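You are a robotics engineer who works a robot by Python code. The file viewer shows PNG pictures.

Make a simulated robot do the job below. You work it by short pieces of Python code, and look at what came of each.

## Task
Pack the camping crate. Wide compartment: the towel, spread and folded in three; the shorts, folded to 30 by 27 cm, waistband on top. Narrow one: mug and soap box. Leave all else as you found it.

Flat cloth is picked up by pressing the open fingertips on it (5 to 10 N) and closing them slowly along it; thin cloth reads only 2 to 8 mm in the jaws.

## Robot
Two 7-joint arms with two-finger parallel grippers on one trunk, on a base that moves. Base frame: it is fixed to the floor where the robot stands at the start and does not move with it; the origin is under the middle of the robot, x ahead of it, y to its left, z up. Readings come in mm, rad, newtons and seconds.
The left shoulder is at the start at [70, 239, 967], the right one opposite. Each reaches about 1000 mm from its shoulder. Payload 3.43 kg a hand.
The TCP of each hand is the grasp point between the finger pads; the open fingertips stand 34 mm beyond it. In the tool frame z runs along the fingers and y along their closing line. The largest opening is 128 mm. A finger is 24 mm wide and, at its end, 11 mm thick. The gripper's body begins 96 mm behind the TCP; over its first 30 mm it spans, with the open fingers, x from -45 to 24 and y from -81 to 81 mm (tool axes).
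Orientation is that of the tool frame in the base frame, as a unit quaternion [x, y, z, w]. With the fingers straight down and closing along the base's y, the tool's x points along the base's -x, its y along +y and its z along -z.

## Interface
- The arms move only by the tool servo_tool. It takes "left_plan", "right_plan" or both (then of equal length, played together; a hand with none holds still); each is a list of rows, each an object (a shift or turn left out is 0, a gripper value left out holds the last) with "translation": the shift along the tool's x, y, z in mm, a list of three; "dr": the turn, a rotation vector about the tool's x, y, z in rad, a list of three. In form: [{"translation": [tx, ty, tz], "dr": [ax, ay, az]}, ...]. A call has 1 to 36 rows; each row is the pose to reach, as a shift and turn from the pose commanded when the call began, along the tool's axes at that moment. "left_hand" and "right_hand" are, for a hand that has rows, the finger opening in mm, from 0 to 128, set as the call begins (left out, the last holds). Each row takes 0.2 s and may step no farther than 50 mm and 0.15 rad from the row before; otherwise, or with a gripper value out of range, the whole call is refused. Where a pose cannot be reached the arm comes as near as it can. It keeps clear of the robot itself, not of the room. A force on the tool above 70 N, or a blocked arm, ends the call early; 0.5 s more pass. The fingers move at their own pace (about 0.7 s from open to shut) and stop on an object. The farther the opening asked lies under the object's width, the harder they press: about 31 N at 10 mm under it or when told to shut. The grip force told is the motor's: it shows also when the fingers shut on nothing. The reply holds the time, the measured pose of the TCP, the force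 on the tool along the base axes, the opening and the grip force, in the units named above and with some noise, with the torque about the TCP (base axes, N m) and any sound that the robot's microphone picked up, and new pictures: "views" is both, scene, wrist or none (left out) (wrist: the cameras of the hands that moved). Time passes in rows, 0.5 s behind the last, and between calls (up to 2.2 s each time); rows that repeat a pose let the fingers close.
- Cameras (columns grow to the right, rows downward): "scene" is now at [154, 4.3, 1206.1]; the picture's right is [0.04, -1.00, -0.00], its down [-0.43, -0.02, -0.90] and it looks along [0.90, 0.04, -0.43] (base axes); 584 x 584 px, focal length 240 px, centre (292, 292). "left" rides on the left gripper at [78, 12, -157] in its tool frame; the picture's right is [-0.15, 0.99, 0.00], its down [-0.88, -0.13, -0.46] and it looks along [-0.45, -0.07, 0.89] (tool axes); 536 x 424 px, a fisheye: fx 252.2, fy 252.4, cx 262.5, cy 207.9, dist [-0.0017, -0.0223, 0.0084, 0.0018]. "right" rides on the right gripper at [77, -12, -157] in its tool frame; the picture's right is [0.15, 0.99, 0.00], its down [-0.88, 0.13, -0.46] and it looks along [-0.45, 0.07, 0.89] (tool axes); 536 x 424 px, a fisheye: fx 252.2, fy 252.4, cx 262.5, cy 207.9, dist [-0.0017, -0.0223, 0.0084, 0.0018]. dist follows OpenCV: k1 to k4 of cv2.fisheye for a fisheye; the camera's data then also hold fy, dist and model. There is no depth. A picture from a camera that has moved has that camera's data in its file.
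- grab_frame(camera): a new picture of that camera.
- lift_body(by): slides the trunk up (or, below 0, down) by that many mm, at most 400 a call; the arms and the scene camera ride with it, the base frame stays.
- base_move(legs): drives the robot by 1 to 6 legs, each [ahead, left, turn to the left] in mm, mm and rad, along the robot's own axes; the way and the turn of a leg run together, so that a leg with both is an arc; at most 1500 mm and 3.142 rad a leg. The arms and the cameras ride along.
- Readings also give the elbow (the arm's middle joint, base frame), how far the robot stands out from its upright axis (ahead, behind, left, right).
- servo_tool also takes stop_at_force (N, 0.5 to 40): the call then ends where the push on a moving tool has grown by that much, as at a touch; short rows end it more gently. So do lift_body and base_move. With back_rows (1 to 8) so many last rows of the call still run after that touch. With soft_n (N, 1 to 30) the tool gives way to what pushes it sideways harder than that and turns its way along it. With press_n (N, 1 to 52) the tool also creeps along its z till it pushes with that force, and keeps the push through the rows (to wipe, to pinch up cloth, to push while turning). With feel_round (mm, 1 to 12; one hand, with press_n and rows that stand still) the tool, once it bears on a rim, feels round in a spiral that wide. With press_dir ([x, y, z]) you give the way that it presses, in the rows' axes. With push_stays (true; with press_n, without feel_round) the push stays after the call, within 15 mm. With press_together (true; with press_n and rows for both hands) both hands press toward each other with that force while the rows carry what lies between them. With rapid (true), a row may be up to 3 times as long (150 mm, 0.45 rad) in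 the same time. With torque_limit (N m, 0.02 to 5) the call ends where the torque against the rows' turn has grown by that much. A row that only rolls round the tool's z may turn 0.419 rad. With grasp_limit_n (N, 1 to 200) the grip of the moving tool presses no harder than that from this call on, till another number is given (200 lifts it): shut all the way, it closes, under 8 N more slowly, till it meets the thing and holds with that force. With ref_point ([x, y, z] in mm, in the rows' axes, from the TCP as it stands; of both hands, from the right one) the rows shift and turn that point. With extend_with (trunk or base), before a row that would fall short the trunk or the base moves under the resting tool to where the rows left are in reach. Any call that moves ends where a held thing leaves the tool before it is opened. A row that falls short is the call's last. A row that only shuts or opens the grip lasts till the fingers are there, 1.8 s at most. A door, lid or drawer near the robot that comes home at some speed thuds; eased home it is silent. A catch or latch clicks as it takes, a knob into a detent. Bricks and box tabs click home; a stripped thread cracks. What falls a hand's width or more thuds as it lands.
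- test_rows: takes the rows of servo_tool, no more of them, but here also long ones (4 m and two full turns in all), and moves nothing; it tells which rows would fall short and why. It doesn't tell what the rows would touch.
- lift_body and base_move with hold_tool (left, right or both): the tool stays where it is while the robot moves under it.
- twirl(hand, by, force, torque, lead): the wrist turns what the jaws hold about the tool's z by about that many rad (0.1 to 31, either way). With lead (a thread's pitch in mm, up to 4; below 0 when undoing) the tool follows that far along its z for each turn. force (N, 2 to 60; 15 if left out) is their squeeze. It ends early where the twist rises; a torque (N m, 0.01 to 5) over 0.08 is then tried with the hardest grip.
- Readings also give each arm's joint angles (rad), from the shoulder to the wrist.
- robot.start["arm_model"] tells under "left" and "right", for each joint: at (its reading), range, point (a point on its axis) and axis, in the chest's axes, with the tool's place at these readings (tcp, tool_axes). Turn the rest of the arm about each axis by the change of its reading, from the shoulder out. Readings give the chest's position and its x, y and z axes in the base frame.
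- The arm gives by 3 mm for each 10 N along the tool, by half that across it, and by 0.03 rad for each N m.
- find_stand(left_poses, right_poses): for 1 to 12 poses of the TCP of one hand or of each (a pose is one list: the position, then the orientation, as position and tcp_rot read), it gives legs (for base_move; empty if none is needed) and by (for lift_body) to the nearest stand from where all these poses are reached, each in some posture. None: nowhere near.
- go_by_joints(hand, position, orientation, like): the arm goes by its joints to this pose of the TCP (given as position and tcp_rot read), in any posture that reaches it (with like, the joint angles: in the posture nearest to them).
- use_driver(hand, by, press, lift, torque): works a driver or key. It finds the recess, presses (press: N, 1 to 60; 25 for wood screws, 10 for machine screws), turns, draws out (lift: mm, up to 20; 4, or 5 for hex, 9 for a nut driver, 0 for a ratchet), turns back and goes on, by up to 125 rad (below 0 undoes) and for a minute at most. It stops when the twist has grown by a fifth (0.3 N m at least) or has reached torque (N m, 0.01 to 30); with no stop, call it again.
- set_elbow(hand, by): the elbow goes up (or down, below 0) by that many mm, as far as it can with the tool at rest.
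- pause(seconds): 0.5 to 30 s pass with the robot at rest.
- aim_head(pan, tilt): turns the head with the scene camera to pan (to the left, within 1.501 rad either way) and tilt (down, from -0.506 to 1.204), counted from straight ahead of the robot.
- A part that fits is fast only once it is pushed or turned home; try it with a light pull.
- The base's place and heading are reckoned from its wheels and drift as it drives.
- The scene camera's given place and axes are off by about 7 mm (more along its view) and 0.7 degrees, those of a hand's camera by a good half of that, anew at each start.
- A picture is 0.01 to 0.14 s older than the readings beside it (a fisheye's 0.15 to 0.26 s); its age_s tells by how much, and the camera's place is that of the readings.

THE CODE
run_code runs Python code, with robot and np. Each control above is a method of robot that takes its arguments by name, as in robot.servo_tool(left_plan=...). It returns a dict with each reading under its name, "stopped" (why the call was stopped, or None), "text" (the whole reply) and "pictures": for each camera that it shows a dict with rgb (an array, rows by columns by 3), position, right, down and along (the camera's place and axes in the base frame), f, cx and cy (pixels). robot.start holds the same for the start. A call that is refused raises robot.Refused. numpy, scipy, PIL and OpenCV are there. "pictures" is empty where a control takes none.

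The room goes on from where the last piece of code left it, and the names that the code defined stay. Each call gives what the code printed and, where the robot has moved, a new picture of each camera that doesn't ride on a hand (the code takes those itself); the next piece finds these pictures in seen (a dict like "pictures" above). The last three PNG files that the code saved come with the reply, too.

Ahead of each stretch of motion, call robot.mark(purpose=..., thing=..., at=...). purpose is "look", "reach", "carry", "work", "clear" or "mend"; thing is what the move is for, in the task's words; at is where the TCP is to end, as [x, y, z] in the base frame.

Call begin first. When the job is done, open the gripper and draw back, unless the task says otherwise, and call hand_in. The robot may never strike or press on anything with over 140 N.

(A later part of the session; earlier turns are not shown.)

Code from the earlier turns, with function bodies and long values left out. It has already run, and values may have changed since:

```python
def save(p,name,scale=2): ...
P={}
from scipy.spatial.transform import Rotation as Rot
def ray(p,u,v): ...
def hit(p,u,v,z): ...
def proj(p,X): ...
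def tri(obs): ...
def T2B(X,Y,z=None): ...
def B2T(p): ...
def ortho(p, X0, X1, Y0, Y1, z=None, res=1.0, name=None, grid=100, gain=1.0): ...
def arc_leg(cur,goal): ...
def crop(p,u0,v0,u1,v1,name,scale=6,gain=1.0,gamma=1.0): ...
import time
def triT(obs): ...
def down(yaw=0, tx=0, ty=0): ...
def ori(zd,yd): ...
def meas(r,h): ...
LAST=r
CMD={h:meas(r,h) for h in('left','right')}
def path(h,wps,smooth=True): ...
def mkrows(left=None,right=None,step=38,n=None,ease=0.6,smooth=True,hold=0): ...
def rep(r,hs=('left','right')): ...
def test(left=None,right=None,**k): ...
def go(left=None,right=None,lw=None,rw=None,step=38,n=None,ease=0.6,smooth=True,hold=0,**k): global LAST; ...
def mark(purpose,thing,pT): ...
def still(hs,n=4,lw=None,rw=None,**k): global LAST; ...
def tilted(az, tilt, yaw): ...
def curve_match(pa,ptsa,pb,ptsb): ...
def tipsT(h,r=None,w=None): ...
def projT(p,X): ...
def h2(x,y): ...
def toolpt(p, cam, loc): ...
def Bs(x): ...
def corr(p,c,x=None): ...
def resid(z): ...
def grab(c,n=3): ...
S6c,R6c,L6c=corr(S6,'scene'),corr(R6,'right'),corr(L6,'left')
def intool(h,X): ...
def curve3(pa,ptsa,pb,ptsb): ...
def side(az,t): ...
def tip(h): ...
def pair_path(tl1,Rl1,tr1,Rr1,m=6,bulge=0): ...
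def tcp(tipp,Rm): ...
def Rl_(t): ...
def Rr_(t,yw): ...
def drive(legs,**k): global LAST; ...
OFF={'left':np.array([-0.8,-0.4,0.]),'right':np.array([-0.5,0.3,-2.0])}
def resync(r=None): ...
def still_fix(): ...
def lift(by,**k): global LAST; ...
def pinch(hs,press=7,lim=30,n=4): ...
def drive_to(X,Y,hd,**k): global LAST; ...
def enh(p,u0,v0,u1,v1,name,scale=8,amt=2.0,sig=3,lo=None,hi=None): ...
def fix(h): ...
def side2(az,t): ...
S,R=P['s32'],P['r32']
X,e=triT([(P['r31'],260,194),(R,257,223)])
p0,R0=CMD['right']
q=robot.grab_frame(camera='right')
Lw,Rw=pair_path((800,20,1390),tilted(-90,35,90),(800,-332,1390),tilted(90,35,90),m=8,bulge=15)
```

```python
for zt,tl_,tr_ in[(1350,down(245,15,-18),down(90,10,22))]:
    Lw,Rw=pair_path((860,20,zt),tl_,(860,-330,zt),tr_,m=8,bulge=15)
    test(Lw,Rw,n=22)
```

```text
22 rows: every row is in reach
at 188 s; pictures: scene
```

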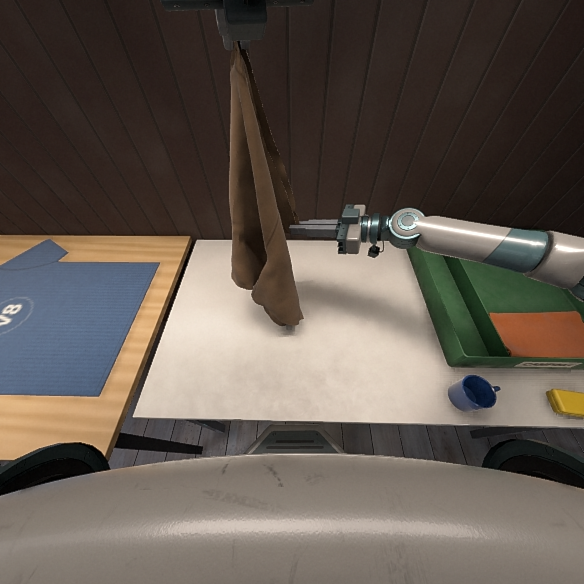

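```python
mark('work','open the shorts out by the waistband',Lw[-1][0])
r=go(Lw,Rw,n=22,grasp_limit_n=30)
for _ in range(2): robot.grab_frame(camera='left')
P['l34']=grab('left',1); P['r34']=grab('right',1); P['s34']=grab('scene',1)
save(P['l34'],'a.png'); save(P['r34'],'b.png'); crop(P['s34'],130,40,450,350,'c.png',4,gain=1.8,gamma=0.85)
```

```text
left T [ 846.5   31.3 1380. ] err [-4.8  0.9 -1.2] 0.004 F [ 0.6  1.2 -1. ] w 8.6 gf 24.8 q [ 2.17  0.83 -1.55  1.91 -1.14  1.47  2.27] elb [ 626.  381. 1486.]
right T [ 855.2 -341.7 1380.8] err [ 1.   0.9 -0.2] 0.01 F [ 0.6  1.1 -1.2] w 3.8 gf 7.5 q [ 2.44  0.8  -1.98  1.82  2.27 -1.27 -0.66] elb [ 591. -681. 1544.]
t 193.5 stopped None ["left joints allow a turn about the tool's z of: [5.411, -1.222]", "right joints allow a turn about the tool's z of: [4.014, -2.443]"] chest [ 306. -156. 1310.]
at 196 s; pictures: scene, a.png, b.png, c.png
```

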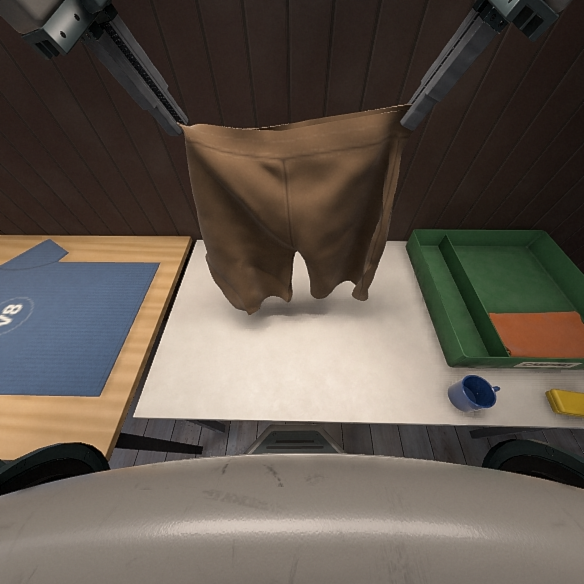

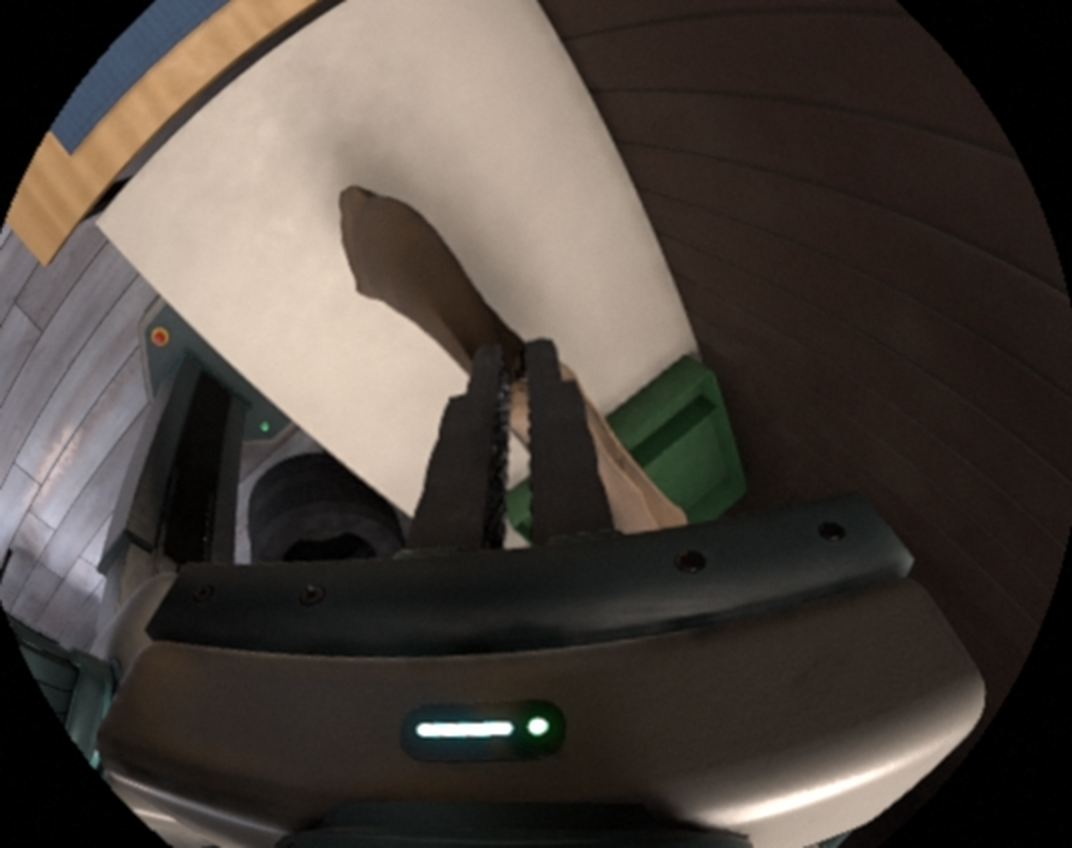

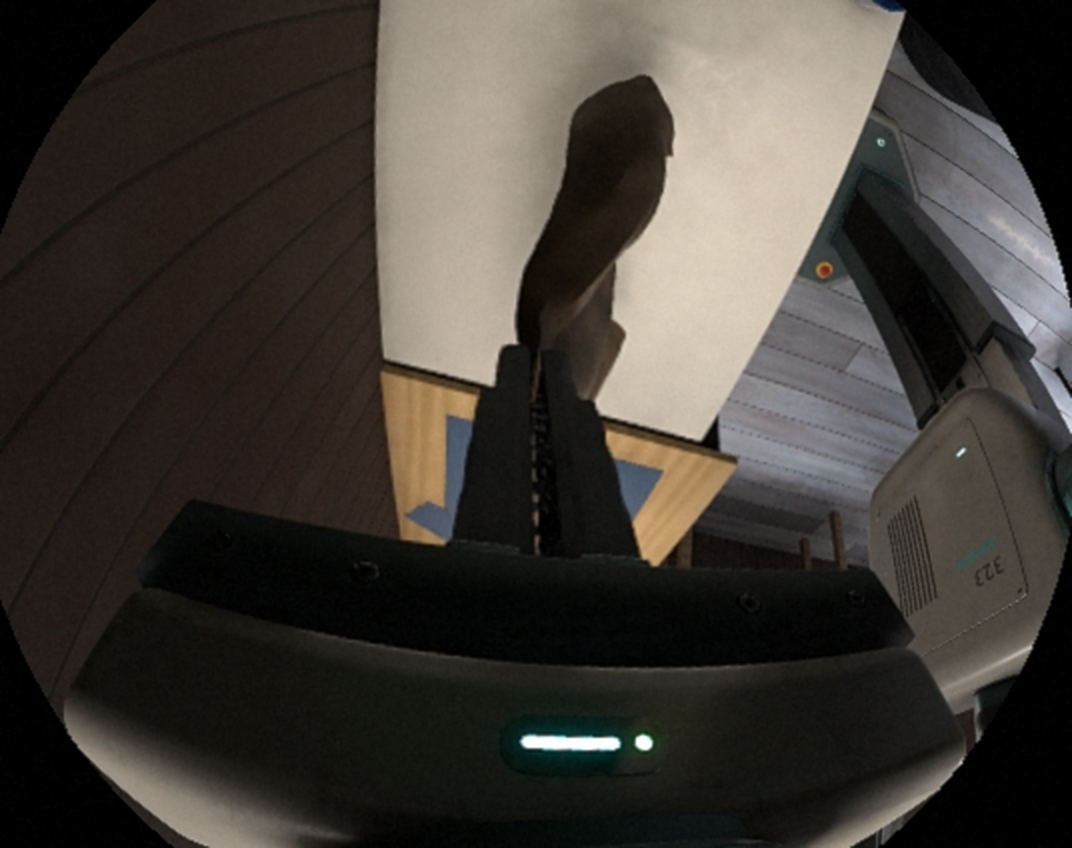

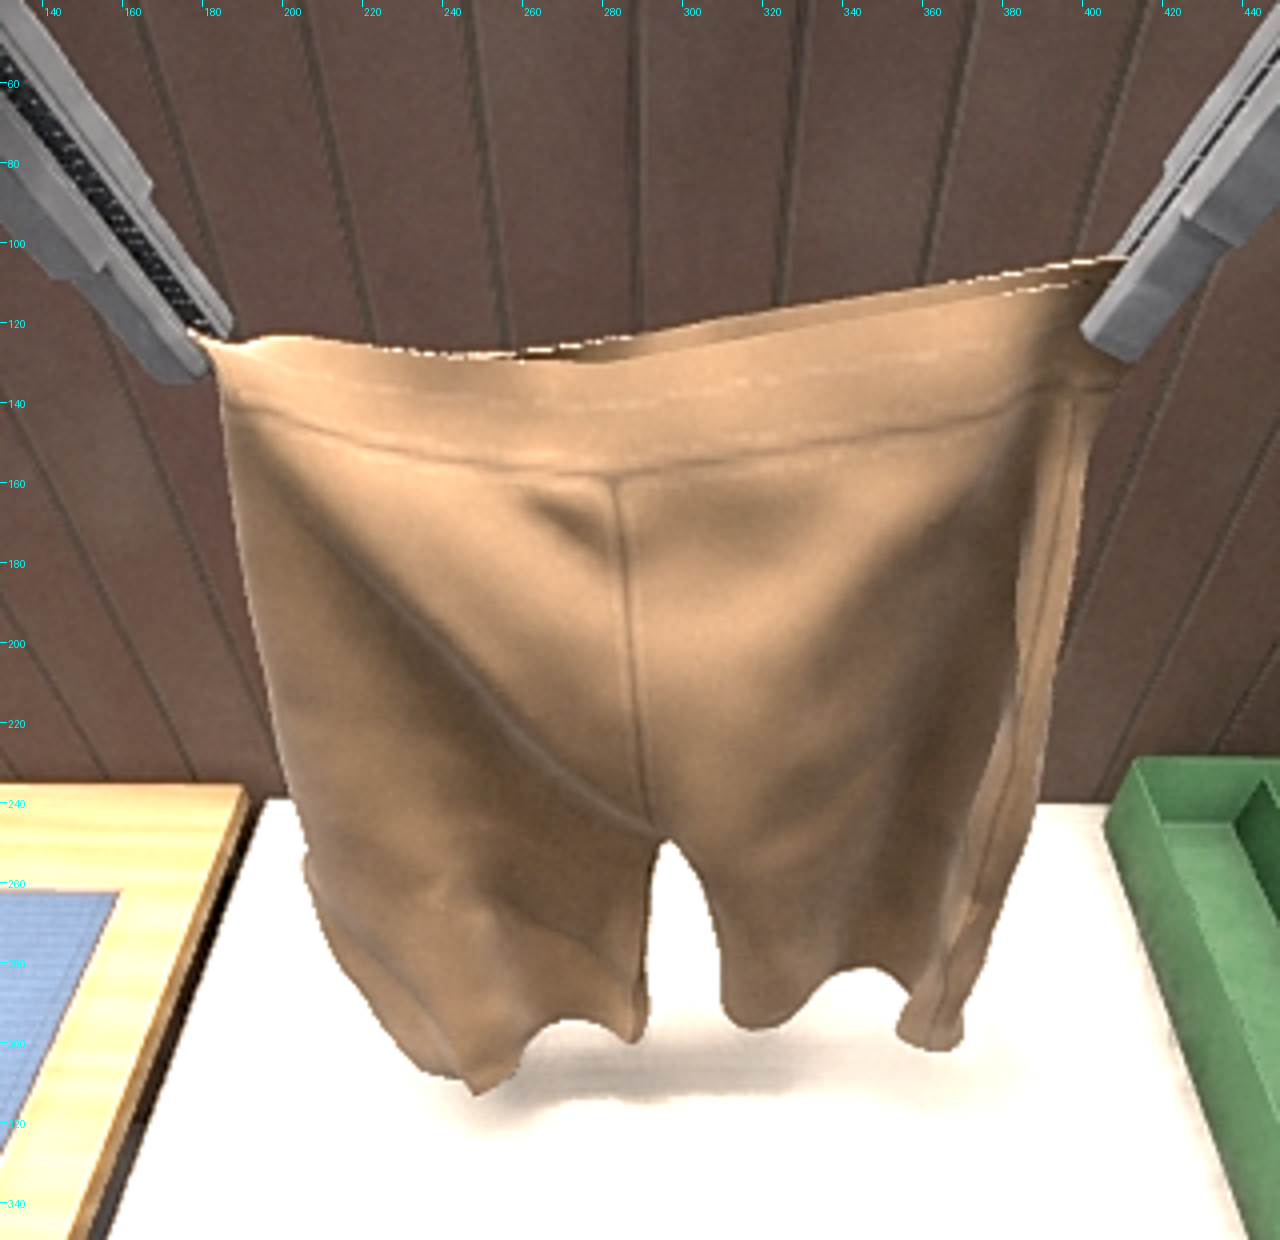

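```python
AM=robot.start['arm_model']
def fk(h,q):
    m=AM[h]; Rr=np.eye(3); t=np.zeros(3); pts_=[]; axs=[]
    for i in range(7):
        p=Rr@np.array(m['point'][i])+t; a=Rr@np.array(m['axis'][i]); a/=np.linalg.norm(a); pts_.append(p); axs.append(a)
        Q=Rot.from_rotvec(a*(q[i]-m['at'][i])).as_matrix(); Rr=Q@Rr; t=Q@(t-p)+p
    return Rr@np.array(m['tcp'])+t, Rr@np.array(m['tool_axes']).T, np.array(pts_), np.array(axs)
def ik(h,p,Rm,q0,it=60):
    lo,hi=np.array(AM[h]['range']).T; q=np.array(q0,float); qp=np.array(q0,float)
    for _ in range(it):
        x,Rx,Pp,A=fk(h,q); e=np.r_[(p-x)/300,Rot.from_matrix(Rm@Rx.T).as_rotvec()]
        J=np.vstack([np.cross(A,x-Pp).T/300,A.T]); Ji=J.T@np.linalg.inv(J@J.T+1e-3*np.eye(6))
        g=np.maximum(0,lo+0.25-q)-np.maximum(0,q-hi+0.25)
        dq=Ji@e+(np.eye(7)-Ji@J)@(0.5*g); q=np.clip(q+np.clip(dq,-0.3,0.3),lo,hi)
        if np.linalg.norm(e)<1e-3 and np.linalg.norm(dq)<2e-3: break
    x,Rx,Pp,A=fk(h,q)
    return q,np.linalg.norm(p-x)+300*Rot.from_matrix(Rm@Rx.T).magnitude(),Pp,x,Rx
def to_chest(st,p,Rm):
    X,Y,hd,z=st; Q=Rot.from_euler('z',-hd,degrees=True).as_matrix(); return Q@(np.array(p,float)-[X+4,Y,z]),Q@Rm
def balls(Pp,x,Rx):
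    B=[]
    for a,b,r_ in[(Pp[1],Pp[3],65),(Pp[3],Pp[5],55),(Pp[5],x-130*Rx[:,2],50)]:
        for t in np.linspace(0,1,6): B.append(np.r_[a+(b-a)*t,r_])
    for s_ in(-65,0,65): B.append(np.r_[x-120*Rx[:,2]+s_*Rx[:,1],40])
    B.append(np.r_[x-157*Rx[:,2]+85*Rx[:,0],28]); return np.array(B)
def clear(BL,BR):
    d=np.linalg.norm(BL[:,None,:3]-BR[None,:,:3],axis=2)-BL[:,None,3]-BR[None,:,3]
    def box(B,lo,hi): return (np.linalg.norm(np.maximum(0,np.maximum(lo-B[:,:3],B[:,:3]-hi)),axis=1)-B[:,3]).min()
    c=min(box(B[6:],np.array([-130,-165,-280]),np.array([150,165,90])) for B in(BL,BR))
    return d.min(),c
def check(seq,ql,qr,verbose=True):
    worst=[0,1e9,1e9]
    for st,(pl_,Rl_1),(pr_,Rr_1) in seq:
        ql,el,Pl,xl,Rxl=ik('left',*to_chest(st,pl_,Rl_1),ql); qr,er,Pr,xr,Rxr=ik('right',*to_chest(st,pr_,Rr_1),qr)
        d,c=clear(balls(Pl,xl,Rxl),balls(Pr,xr,Rxr)); worst=[max(worst[0],el,er),min(worst[1],d),min(worst[2],c)]
        if verbose: print(np.round([el,er,d,c]),np.round(np.linalg.norm([Pl[5]-Pl[1],Pr[5]-Pr[1]],axis=1)),ql.round(1),qr.round(1))
    return worst
q=LAST['left_joint angles']; x,Rx,Pp,A=fk('left',q); print(x, to_chest((302,-157,0.1,1310),*meas(LAST,'left'))[0])
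# chest front from the hand-camera picture
print([B2T(hit(P['r34'],*h2(u,v),1310-270)).round(0) for u,v in[(975,388),(872,495)]])
QL=[1.43,0.7,-2.05,1.58,-1.6,1.07,-0.66]; QR=[1.17,0.14,-1.62,1.32,1.31,-1.42,-0.38]
def foldA(st,Yc,sg,yl,yr,near='left',tf=15,dY=0):
    seq=[]
    for k,a in enumerate(np.linspace(0,np.pi,7)):
        s_=-sg*np.cos(a); hh=np.sin(a); ty=-sg*15*(a/np.pi)
        n=tcp((590,Yc+225*s_,783+180*hh+20*a/np.pi),down(yl if near=='left' else yr,0,ty)); f_=tcp((1035,Yc+160*s_,783+130*hh+20*a/np.pi),down(yr if near=='left' else yl,tf,ty))
        s2=(st[0],st[1]+(dY if k>=3 else 0),st[2],st[3])
        seq.append((s2,n,f_) if near=='left' else (s2,f_,n))
    return seq
import itertools
res=[]
for X,Y,hd,z in itertools.product([300,340,380],[-380,-320,-260],[30,45,55],[1230,1310]):
    if np.hypot(X+25,Y+845)<600: continue
    w=check(foldA((X,Y,hd,z),0,-1,0,0),QL,QR,False); res.append((round(w[0]),round(w[1]),round(w[2]),X,Y,hd,z))
for x in sorted(res,key=lambda t:t[0]-0.2*min(t[1],t[2],60))[:10]: print(x)
```

```text
[536.867 183.262  75.496] [540.847 187.361  70.   ]
[array([ 322., -216., 1040.]), array([ 337.,   29., 1040.])]
(0, 86, 6, 300, -320, 55, 1310)
(0, 68, -19, 300, -260, 45, 1310)
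(0, 105, -22, 380, -380, 55, 1230)
(2, 144, -17, 380, -380, 55, 1310)
(0, 87, -28, 340, -320, 45, 1230)
(0, 78, -28, 340, -260, 45, 1310)
(0, 98, -30, 340, -320, 55, 1310)
(0, 85, -41, 380, -320, 45, 1230)
(0, 126, -41, 380, -320, 45, 1310)
(4, 81, -28, 340, -260, 30, 1230)
at 196 s; pictures: none, as the robot has not moved
```

```python
ch=np.array([225,-132,1215.])
print('led',triT([(L6c,*h2(881,221)),(R6c,*h2(727,324))])[0]-ch)
print('grille',triT([(L6c,*h2(948,200)),(R6c,*h2(643,345))])[0]-ch)
print('323',triT([(L6c,*h2(897,110)),(R6c,*h2(697,422))])[0]-ch)
X=triT([(L6c,*h2(881,221)),(R6c,*h2(727,324))])[0]
def hitX(p,u,v,Xp):
    o,d=ray(p,u,v); o,d=B2T(o),B2T(d); return o+d*(Xp-o[0])/d[0]
for uv in[(772,310),(750,275),(665,255),(745,512),(630,490)]: print(uv,(hitX(R6c,*h2(*uv),X[0]-15)-ch).round(0))
```

```text
led [ 133.3  -63.1 -124.5]
grille [119.4  28.4 -68. ]
323 [131.8 -55.1   4.2]
(772, 310) [ 118. -121. -172.]
(750, 275) [ 118.  -84. -212.]
(665, 255) [ 118.   31. -201.]
(745, 512) [ 118. -141.   83.]
(630, 490) [118.  -5.  98.]
at 196 s; pictures: none, as the robot has not moved
```

```python
def clear(BL,BR):
    d=np.linalg.norm(BL[:,None,:3]-BR[None,:,:3],axis=2)-BL[:,None,3]-BR[None,:,3]
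    def box(B,lo,hi): return (np.linalg.norm(np.maximum(0,np.maximum(lo-B[:,:3],B[:,:3]-hi)),axis=1)-B[:,3]).min()
    c=min(box(B[6:],np.array([-130,-140,-215]),np.array([130,140,95])) for B in(BL,BR))
    return d.min(),c
def foldA(st,Yc,sg,yl,yr,near='left',tf=15,te=15,xn=600,xf=1035):
    seq=[]
    for k,a in enumerate(np.linspace(0,np.pi,7)):
        s_=sg*np.cos(a); hh=np.sin(a); ty=sg*te*(a/np.pi)   # starts on side sg, ends on -sg
        n=tcp((xn,Yc+225*s_,783+170*hh+20*a/np.pi),down(yl if near=='left' else yr,0,ty)); f_=tcp((xf,Yc+160*s_,783+125*hh+20*a/np.pi),down(yr if near=='left' else yl,tf,ty))
        seq.append((st,n,f_) if near=='left' else (st,f_,n))
    return seq
t0=time.time(); res=[]
for X,Y,hd,z,sg in itertools.product([220,280,340],[-30,-90,-150],[-30,-45,-55],[1290],[1,-1]):
    if min(np.hypot(X-570,Y-250),np.hypot(X-460,Y-350))<350: continue
    w=check(foldA((X,Y,hd,z),-320,sg,180,0,near='right'),[1.43,0.7,-2.05,1.58,-1.6,1.07,0.7],[1.17,0.14,-1.62,1.32,1.31,-1.42,0.8],False); res.append((round(w[0]),round(w[1]),round(w[2]),X,Y,hd,z,sg))
for x in sorted(res,key=lambda t:t[0]-0.2*min(t[1],t[2],80))[:10]: print('R near',x)
res=[]
for X,Y,hd,z,sg in itertools.product([220,280,340],[-340,-280,-220,-160],[30,45,55],[1290],[1,-1]):
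    if np.hypot(X+25,Y+845)<600: continue
    w=check(foldA((X,Y,hd,z),0,sg,180,0),[1.43,0.7,-2.05,1.58,-1.6,1.07,0.7],[1.17,0.14,-1.62,1.32,1.31,-1.42,0.8],False); res.append((round(w[0]),round(w[1]),round(w[2]),X,Y,hd,z,sg))
for x in sorted(res,key=lambda t:t[0]-0.2*min(t[1],t[2],80))[:10]: print('L near',x)
print(time.time()-t0)
```

```text
R near (0, 123, 25, 340, -30, -55, 1290, 1)
R near (0, 91, 19, 280, -90, -55, 1290, 1)
R near (0, 79, 15, 280, -150, -45, 1290, 1)
R near (0, 97, 1, 340, -30, -45, 1290, -1)
R near (0, 109, -3, 340, -90, -45, 1290, 1)
R near (0, 108, -12, 340, -150, -30, 1290, 1)
R near (0, 98, -13, 340, -90, -30, 1290, -1)
R near (0, 79, -15, 340, -90, -55, 1290, 1)
R near (0, 69, -15, 340, -150, -45, 1290, 1)
R near (19, 105, 44, 280, -30, -45, 1290, -1)
L near (0, 80, 46, 280, -220, 55, 1290, -1)
L near (0, 85, 22, 340, -220, 30, 1290, 1)
L near (0, 96, 22, 340, -160, 30, 1290, -1)
L near (0, 115, 21, 340, -280, 55, 1290, -1)
L near (10, 103, 67, 280, -220, 45, 1290, -1)
L near (0, 103, 15, 340, -340, 55, 1290, 1)
L near (0, 102, 14, 340, -220, 45, 1290, -1)
L near (0, 90, 12, 340, -280, 45, 1290, 1)
L near (0, 73, 7, 340, -220, 55, 1290, -1)
L near (0, 64, 6, 340, -160, 45, 1290, -1)
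5.178395986557007
at 196 s; pictures: none, as the robot has not moved
```

```python
def foldB(st,Yc,tf0,tf1,tn0,te,xn=615,xf=1060):
    seq=[]
    for k,a in enumerate(np.linspace(0,np.pi,7)):
        s_=np.cos(a); hh=np.sin(a); u=a/np.pi
        n=tcp((xn,Yc+225*s_,783+170*hh+20*u),down(0,tn0*(1-u),te*u)); f_=tcp((xf,Yc+160*s_,783+125*hh+20*u),down(180,tf0+(tf1-tf0)*u,te*u))
        seq.append((st,f_,n))
    return seq
res=[]
for X,Y,hd,z in itertools.product([240,280,320],[-30,-70,-110,-150],[-35,-45,-55],[1250,1310]):
    if min(np.hypot(X-570,Y-250),np.hypot(X-460,Y-350))<360: continue
    w=check(foldB((X,Y,hd,z),-270,5,28,0,8),[1.43,0.7,-2.05,1.58,-1.6,1.07,0.7],[1.17,0.14,-1.62,1.32,1.31,-1.42,0.8],False); res.append((round(w[0]),round(w[1]),round(w[2]),X,Y,hd,z))
for x in sorted(res,key=lambda t:t[0]-0.2*min(t[1],t[2],80))[:10]: print(x)
P['l34']=grab('left',1); P['r34']=grab('right',1); P['s34']=grab('scene',1)
save(P['l34'],'a.png',1.5); save(P['r34'],'b.png',1.5); crop(P['s34'],180,220,400,330,'c.png',5,gain=1.8,gamma=0.85)
```

```text
(0, 103, 83, 240, -30, -45, 1250)
(0, 101, 77, 240, -110, -35, 1310)
(0, 107, 74, 240, -70, -45, 1310)
(0, 75, 72, 240, -110, -35, 1250)
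(0, 128, 58, 280, -30, -45, 1310)
(0, 99, 51, 280, -30, -45, 1250)
(1, 127, 56, 280, -70, -35, 1310)
(0, 99, 49, 280, -70, -35, 1250)
(0, 87, 46, 280, -150, -35, 1310)
(0, 105, 42, 280, -30, -55, 1310)
at 200 s; pictures: a.png, b.png, c.png
```

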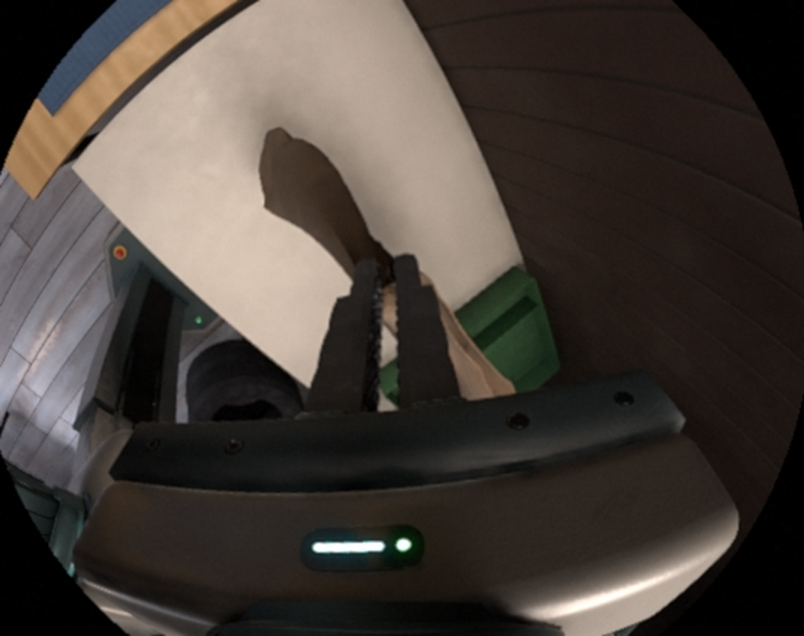

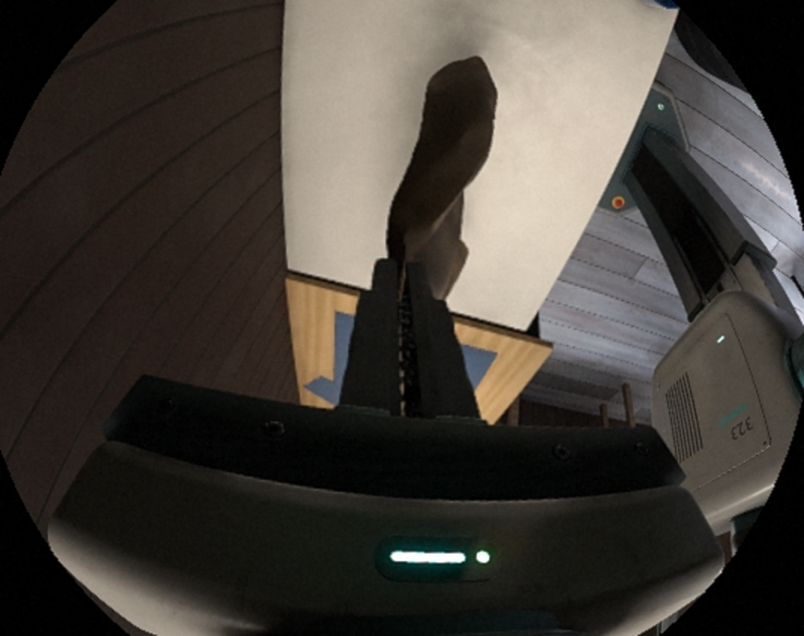

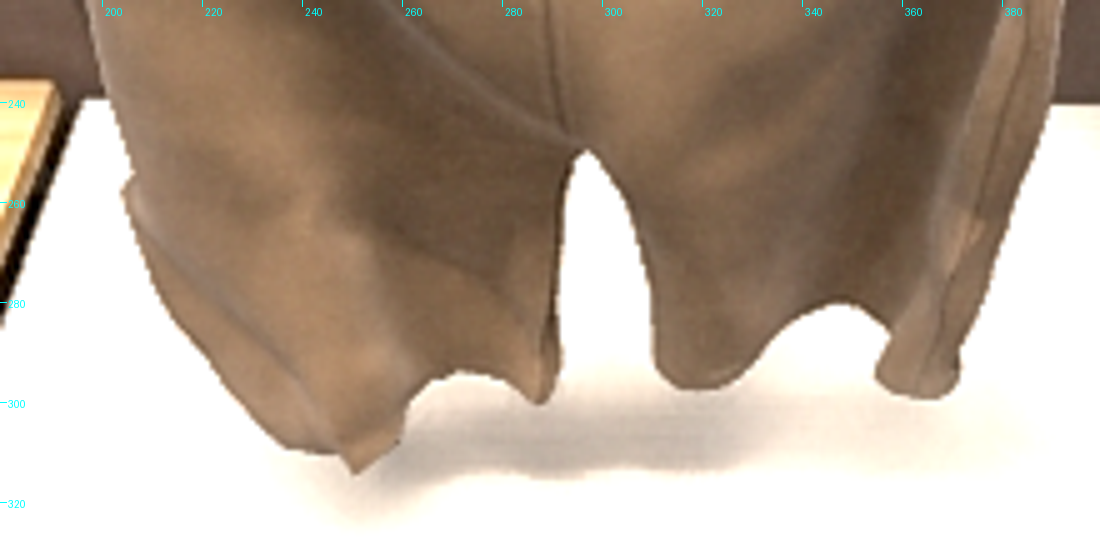

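```python
S,L,R=P['s34'],P['l34'],P['r34']
print(triT([(S,365,299),(R,478/1.5,57/1.5)]),triT([(S,237,309),(L,275/1.5,128/1.5)]),triT([(S,251,314),(L,265/1.5,207/1.5)]))
print([ (hitX(S,u,v,850)).round(0) for u,v in[(297,249),(288,300),(319,297),(347,280),(272,294)]])
seq=[(700,1350,-200,8),(580,1325,-250,0),(572,1285,-262,0),(615,1228,-268,0),(720,1118,-270,4)]
def layposes(seq,half=179):
    Lw=[tcp((X+4,Yc+half,z),down(243,t,-22)) for X,z,Yc,t in seq]; Rw=[tcp((X,Yc-half,z-4),down(90,t,22)) for X,z,Yc,t in seq]; return Lw,Rw
Lw,Rw=layposes(seq)
test(Lw,Rw,step=24)
```

```text
(array([ 844. , -381.6,  874.8]), [2.8, 2.8]) (array([873.6,  45. , 776.1]), [1.0, 1.0]) (array([777.8, -32.1, 904.7]), [0.6, 0.6])
[array([ 850., -165., 1091.]), array([ 850., -138.,  867.]), array([ 850., -235.,  882.]), array([ 850., -307.,  967.]), array([850., -90., 901.])]
29 rows: left hand would fall short: row 17, 18, 19, 20, 21, 22, 23 (row 17: joint 4 at its end (1 is at the shoulder); short by 4.0 mm and 0.0 rad; another posture of the arm reaches the last pose; with extend_with the robot looks for a place from which the rows are in reach)
at 203 s; pictures: scene
```

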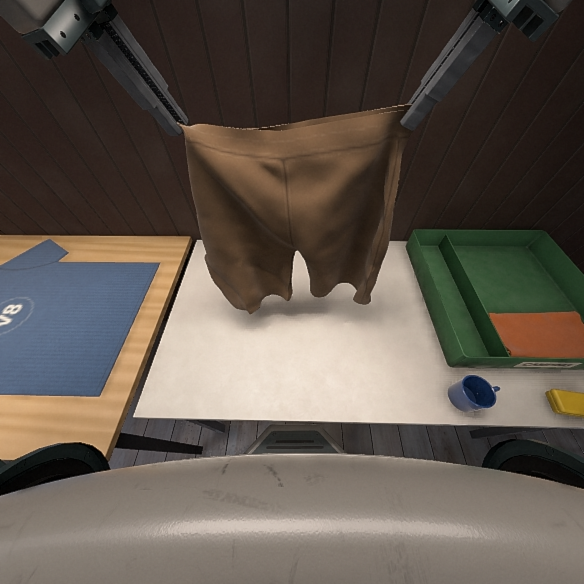

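```python
def layposes(seq,half=179,inl=18,inr=22):
    Lw=[tcp((X+4,Yc+half,z),down(243,t,-inl)) for X,z,Yc,t in seq]; Rw=[tcp((X,Yc-half,z-4),down(90,t,inr)) for X,z,Yc,t in seq]; return Lw,Rw
seq=[(720,1335,-205,5),(605,1290,-255,-6),(595,1245,-266,-8),(640,1190,-270,-8),(745,1085,-270,-2)]
Lw,Rw=layposes(seq)
test(Lw,Rw,step=22)
```

```text
30 rows: every row is in reach
at 205 s; pictures: scene
```

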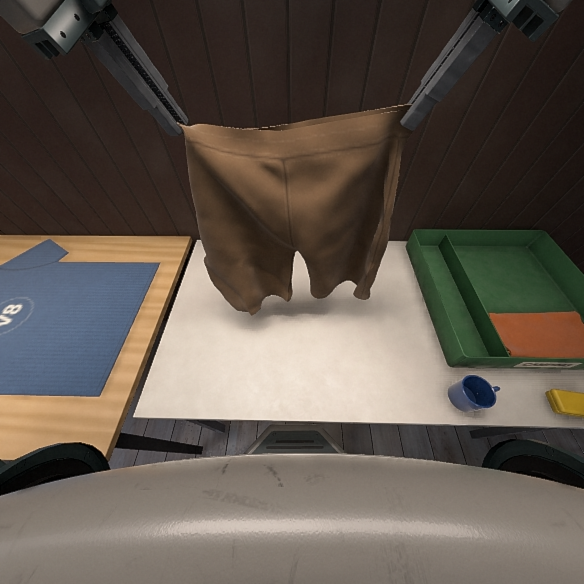

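```python
mark('work','lay the shorts out flat',Lw[-1][0])
r=go(Lw,Rw,step=22)
P['l35']=grab('left',1); P['r35']=grab('right',1); P['s35']=grab('scene',1)
save(P['l35'],'a.png',1.6); save(P['r35'],'b.png',1.6); crop(P['s35'],220,230,500,430,'c.png',4,gain=1.6,gamma=0.85)
```

```text
left T [ 745.4  -80.7 1115.6] err [-4.7 -0.2 -1.7] 0.004 F [ 0.5 -0.8 -0.9] w 8.6 gf 24.6 q [ 1.86  0.66 -1.82  2.27 -1.4   1.06  2.65] elb [ 714.  323. 1405.]
right T [ 748.2 -463.8 1112. ] err [ 2.1 -2.1 -0.5] 0.013 F [ 0.4  1.3 -0.2] w 3.8 gf 7.1 q [ 2.09  1.26 -2.12  2.21  1.95 -1.17 -0.75] elb [ 520. -793. 1373.]
t 211.1 stopped None ["left joints allow a turn about the tool's z of: [5.585, -0.349]", "right joints allow a turn about the tool's z of: [3.84, -2.269]"] chest [ 306. -157. 1309.]
at 212 s; pictures: scene, a.png, b.png, c.png
```

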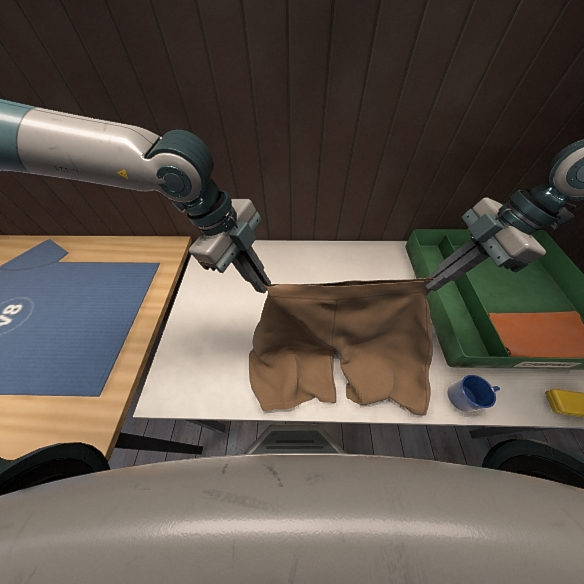

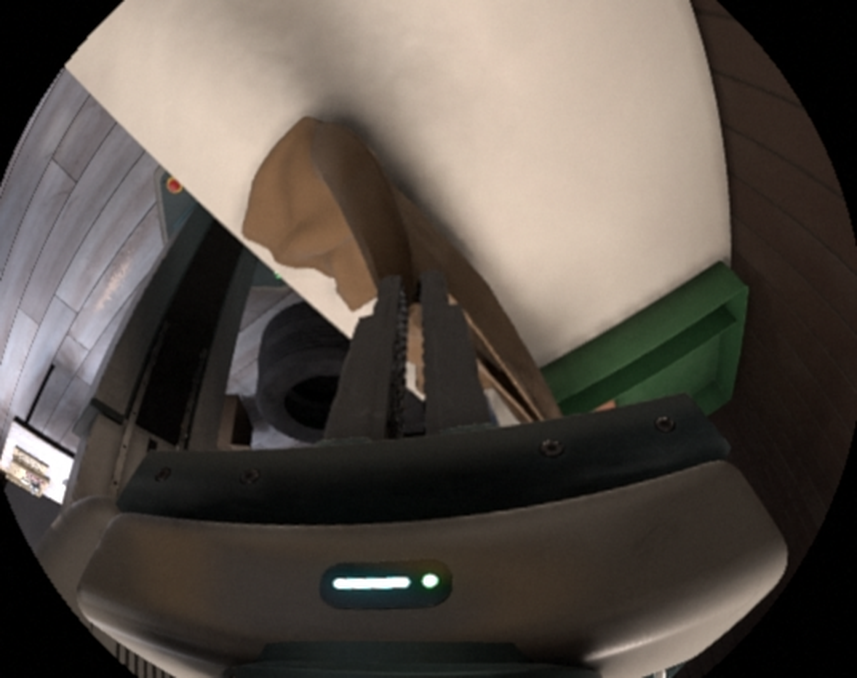

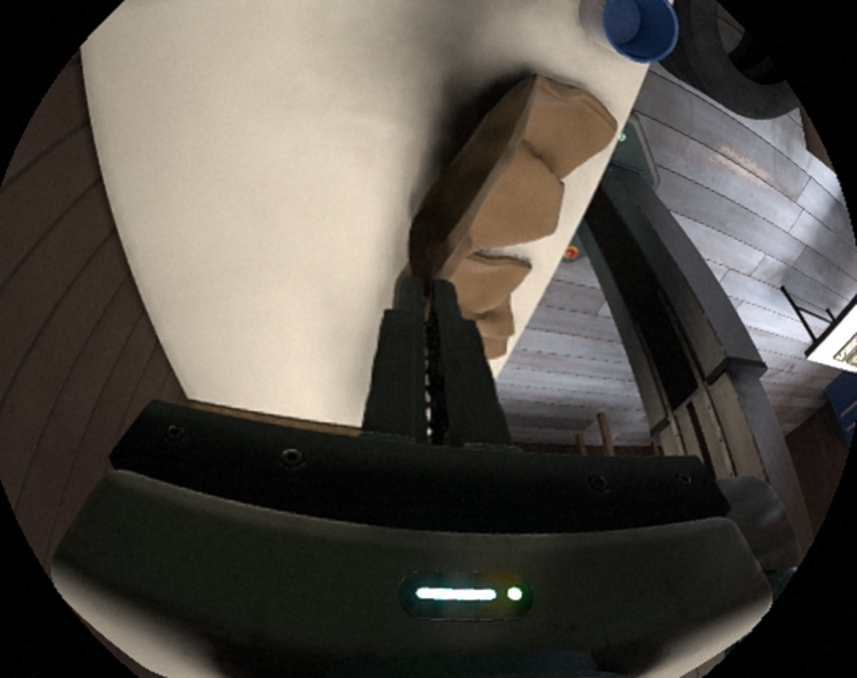

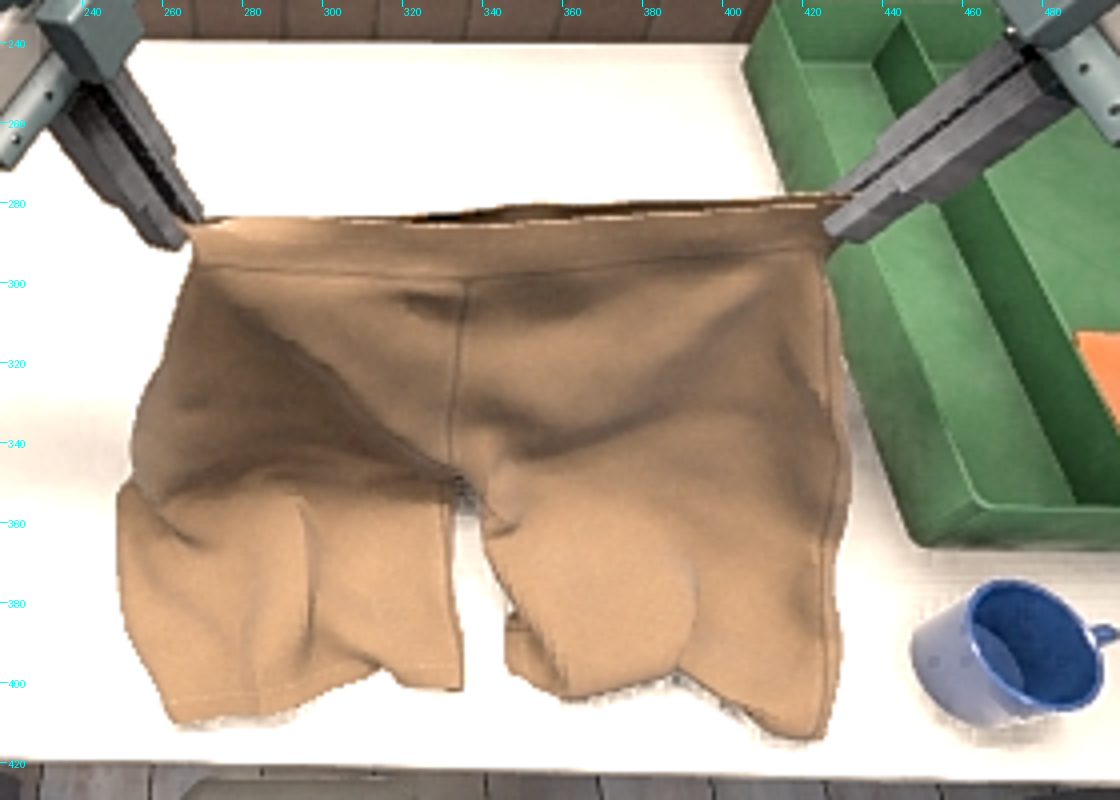

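```python
seq=[(880,975,-270,8),(1005,868,-270,16),(1085,806,-270,21)]
Lw,Rw=layposes(seq,half=180,inl=15,inr=15)
t=test(Lw,Rw,step=27)
if 'every row' in t['text']:
    mark('work','lay the shorts out flat',Lw[-1][0])
    r=go(Lw,Rw,step=27)
    P['l36']=grab('left',1); P['r36']=grab('right',1); P['s36']=grab('scene',3)
    save(P['l36'],'a.png',1.6); save(P['r36'],'b.png',1.6); ortho(P['s36'],520,1200,-640,80,z=787,res=0.75,name='c.png',grid=50,gain=1.5);
```

```text
20 rows: every row is in reach
left T [1072.7  -78.7  835.3] err [-4.2  2.7 -1.3] 0.007 F [ 0.1  0.6 -0.5] w 8.6 gf 24.5 q [ 1.37  0.32 -1.98  1.18 -1.78  0.65  2.13] elb [ 775.  192. 1214.]
right T [1076.  -458.1  833.4] err [3.  0.5 0.8] 0.014 F [-0.2  1.4  0.6] w 3.8 gf 7.1 q [ 1.38  0.65 -2.    1.16  1.73 -0.56 -1.13] elb [ 722. -630. 1226.]
t 216.7 stopped None ["left joints allow a turn about the tool's z of: [5.061, -0.873]", "right joints allow a turn about the tool's z of: [4.538, -1.745]"] chest [ 308. -157. 1308.]
at 217 s; pictures: scene, a.png, b.png, c.png
```

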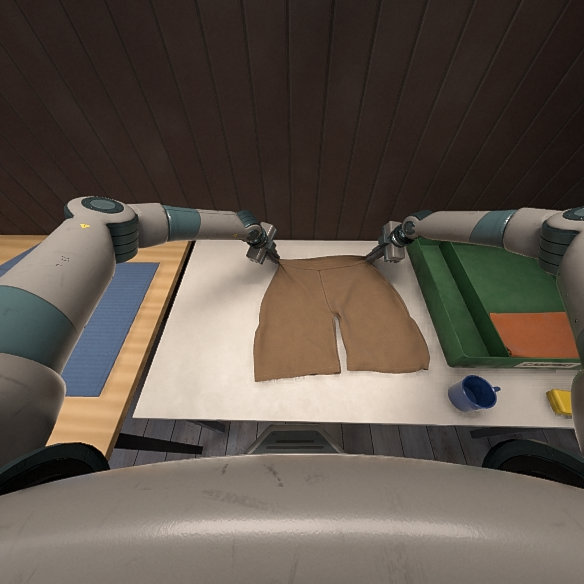

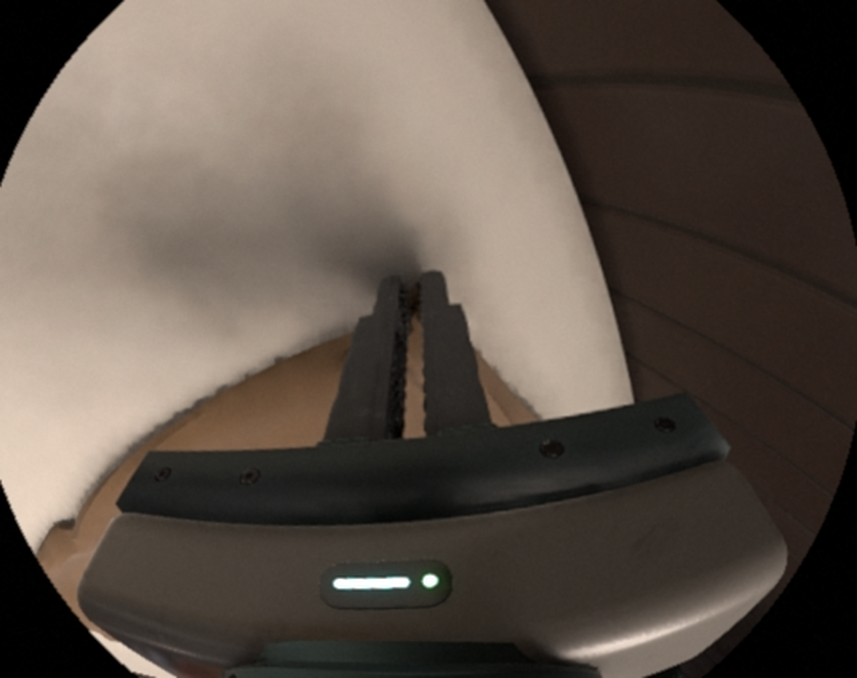

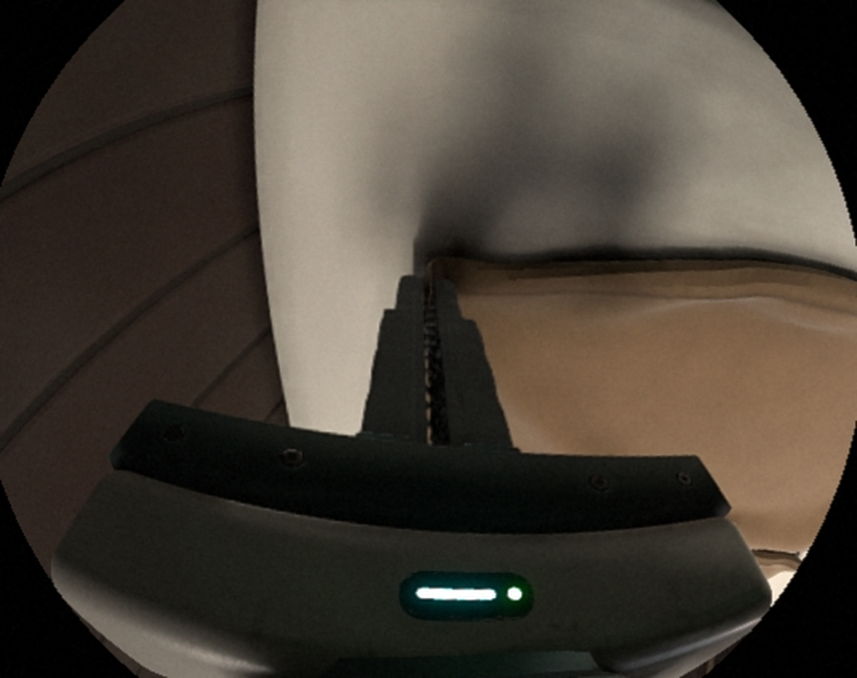

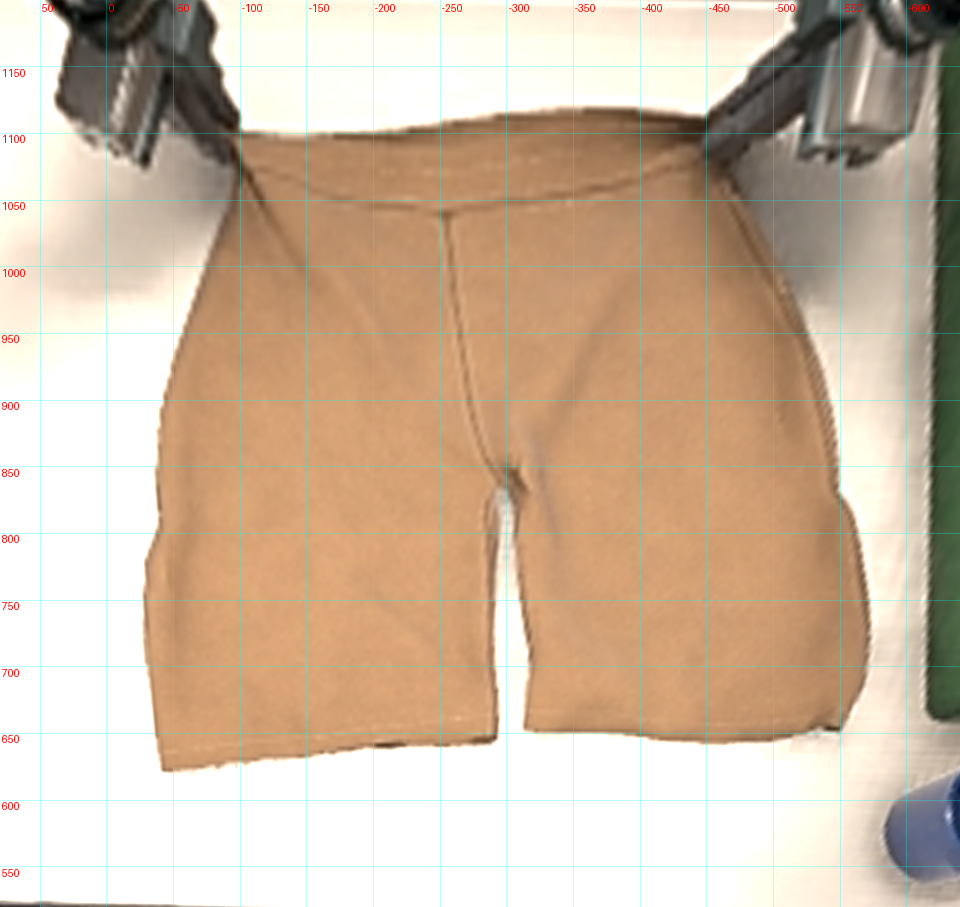

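```python
print(CMD); print(OFF)
p=grab('scene',4); P['c0']=p
save(p,'s.png',2)
ortho(p,500,1250,-700,100,name='o.png')
```

```text
{'left': (array([1076.955,  -81.397,  836.609]), array([[ 0.466,  0.811,  0.354],
       [ 0.882, -0.397, -0.253],
       [-0.065,  0.431, -0.9  ]])), 'right': (array([1072.955, -458.603,  832.609]), array([[ 0.047, -0.934,  0.354],
       [-0.966,  0.047,  0.253],
       [-0.253, -0.354, -0.9  ]]))}
{'left': array([-4.2, -0.2, -1.6]), 'right': array([-0.5,  0.3, -2. ])}
at 217 s; pictures: s.png, o.png
```

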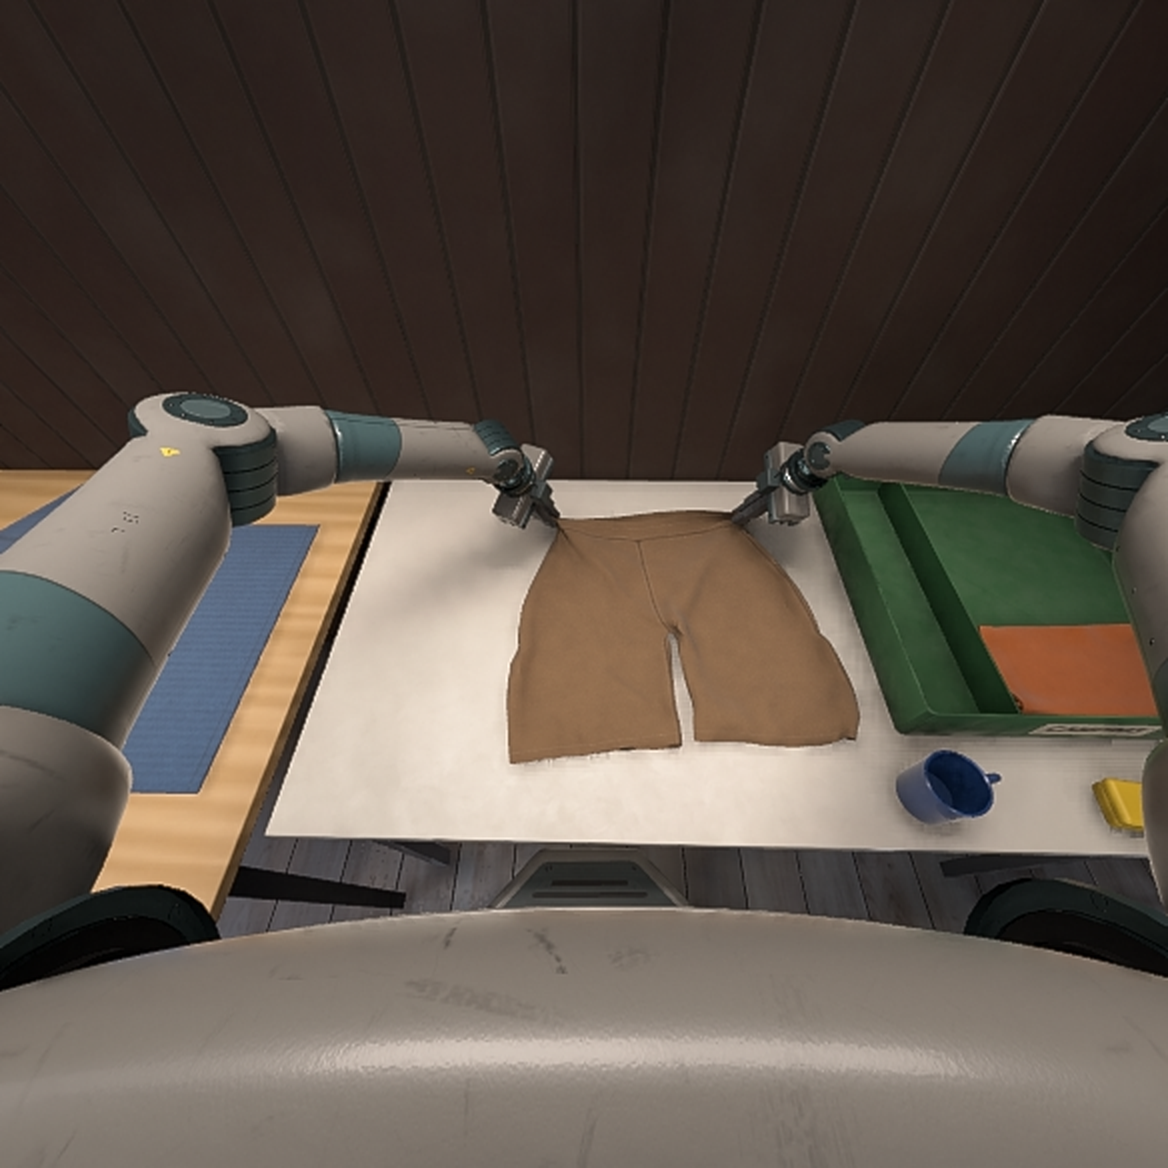

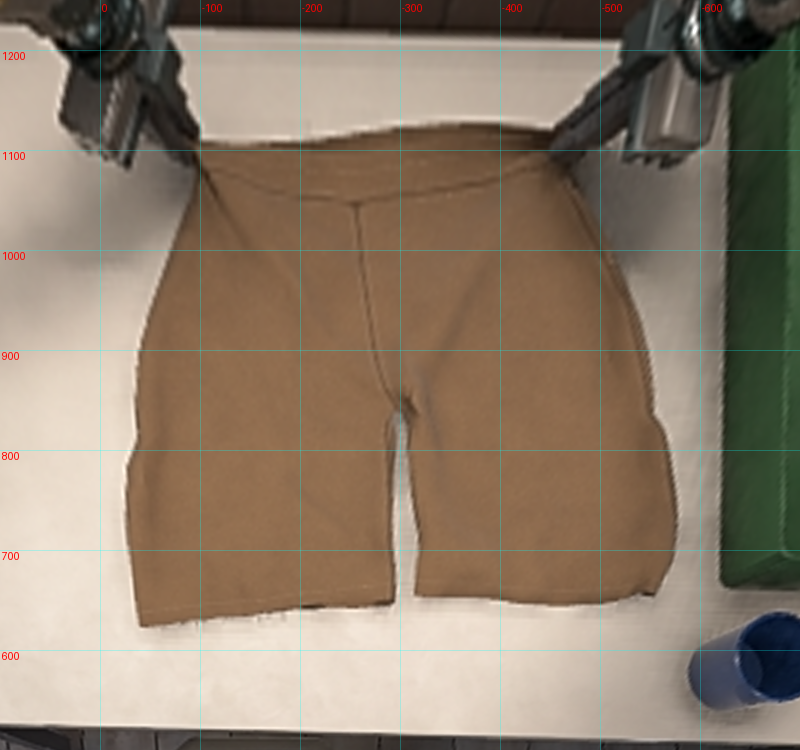

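```python
pl=grab('left',3); pr=grab('right',3); P['c0l']=pl; P['c0r']=pr
save(pl,'l.png',2); save(pr,'r.png',2)
print(LAST['text'][:2500])
```

```text
clock: 216.7
left_position: [638.2, 865.8, 835.3]
left_tcp_rot: [0.482, 0.848, 0.174, 0.135]
left_force: [-0.4, 0.4, -0.5]
left_wrist_torque: [-0.18, -0.19, -0.11]
left_width: 8.6
left_gripper_force: 24.5
left_joint angles: [1.372, 0.316, -1.976, 1.178, -1.78, 0.648, 2.133]
left_elbow: [251.0, 758.0, 1214.0]
right_position: [961.0, 666.4, 833.4]
right_tcp_rot: [0.939, -0.264, -0.073, -0.21]
right_force: [-1.3, 0.6, 0.6]
right_wrist_torque: [-0.24, -0.02, -0.01]
right_width: 3.8
right_gripper_force: 7.1
right_joint angles: [1.377, 0.654, -1.995, 1.155, 1.728, -0.564, -1.126]
right_elbow: [918.0, 275.0, 1226.0]
left joints allow a turn about the tool's z of: [5.061, -0.873]
right joints allow a turn about the tool's z of: [4.538, -1.745]
trunk travel left (down, up): [-789.0, 151.0]
robot x, y, heading: [291.9, 169.7, 1.01]
stands out: [800.0, 300.0, 430.0, 560.0]
chest position: [296.6, 176.9, 1308.4]
chest axes: [[0.5282, 0.8491, -0.005], [-0.8491, 0.5282, 0.0008], [0.0033, 0.0038, 1.0]]
head pan, tilt: [-0.002, 0.951]
at 217 s; pictures: l.png, r.png
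```

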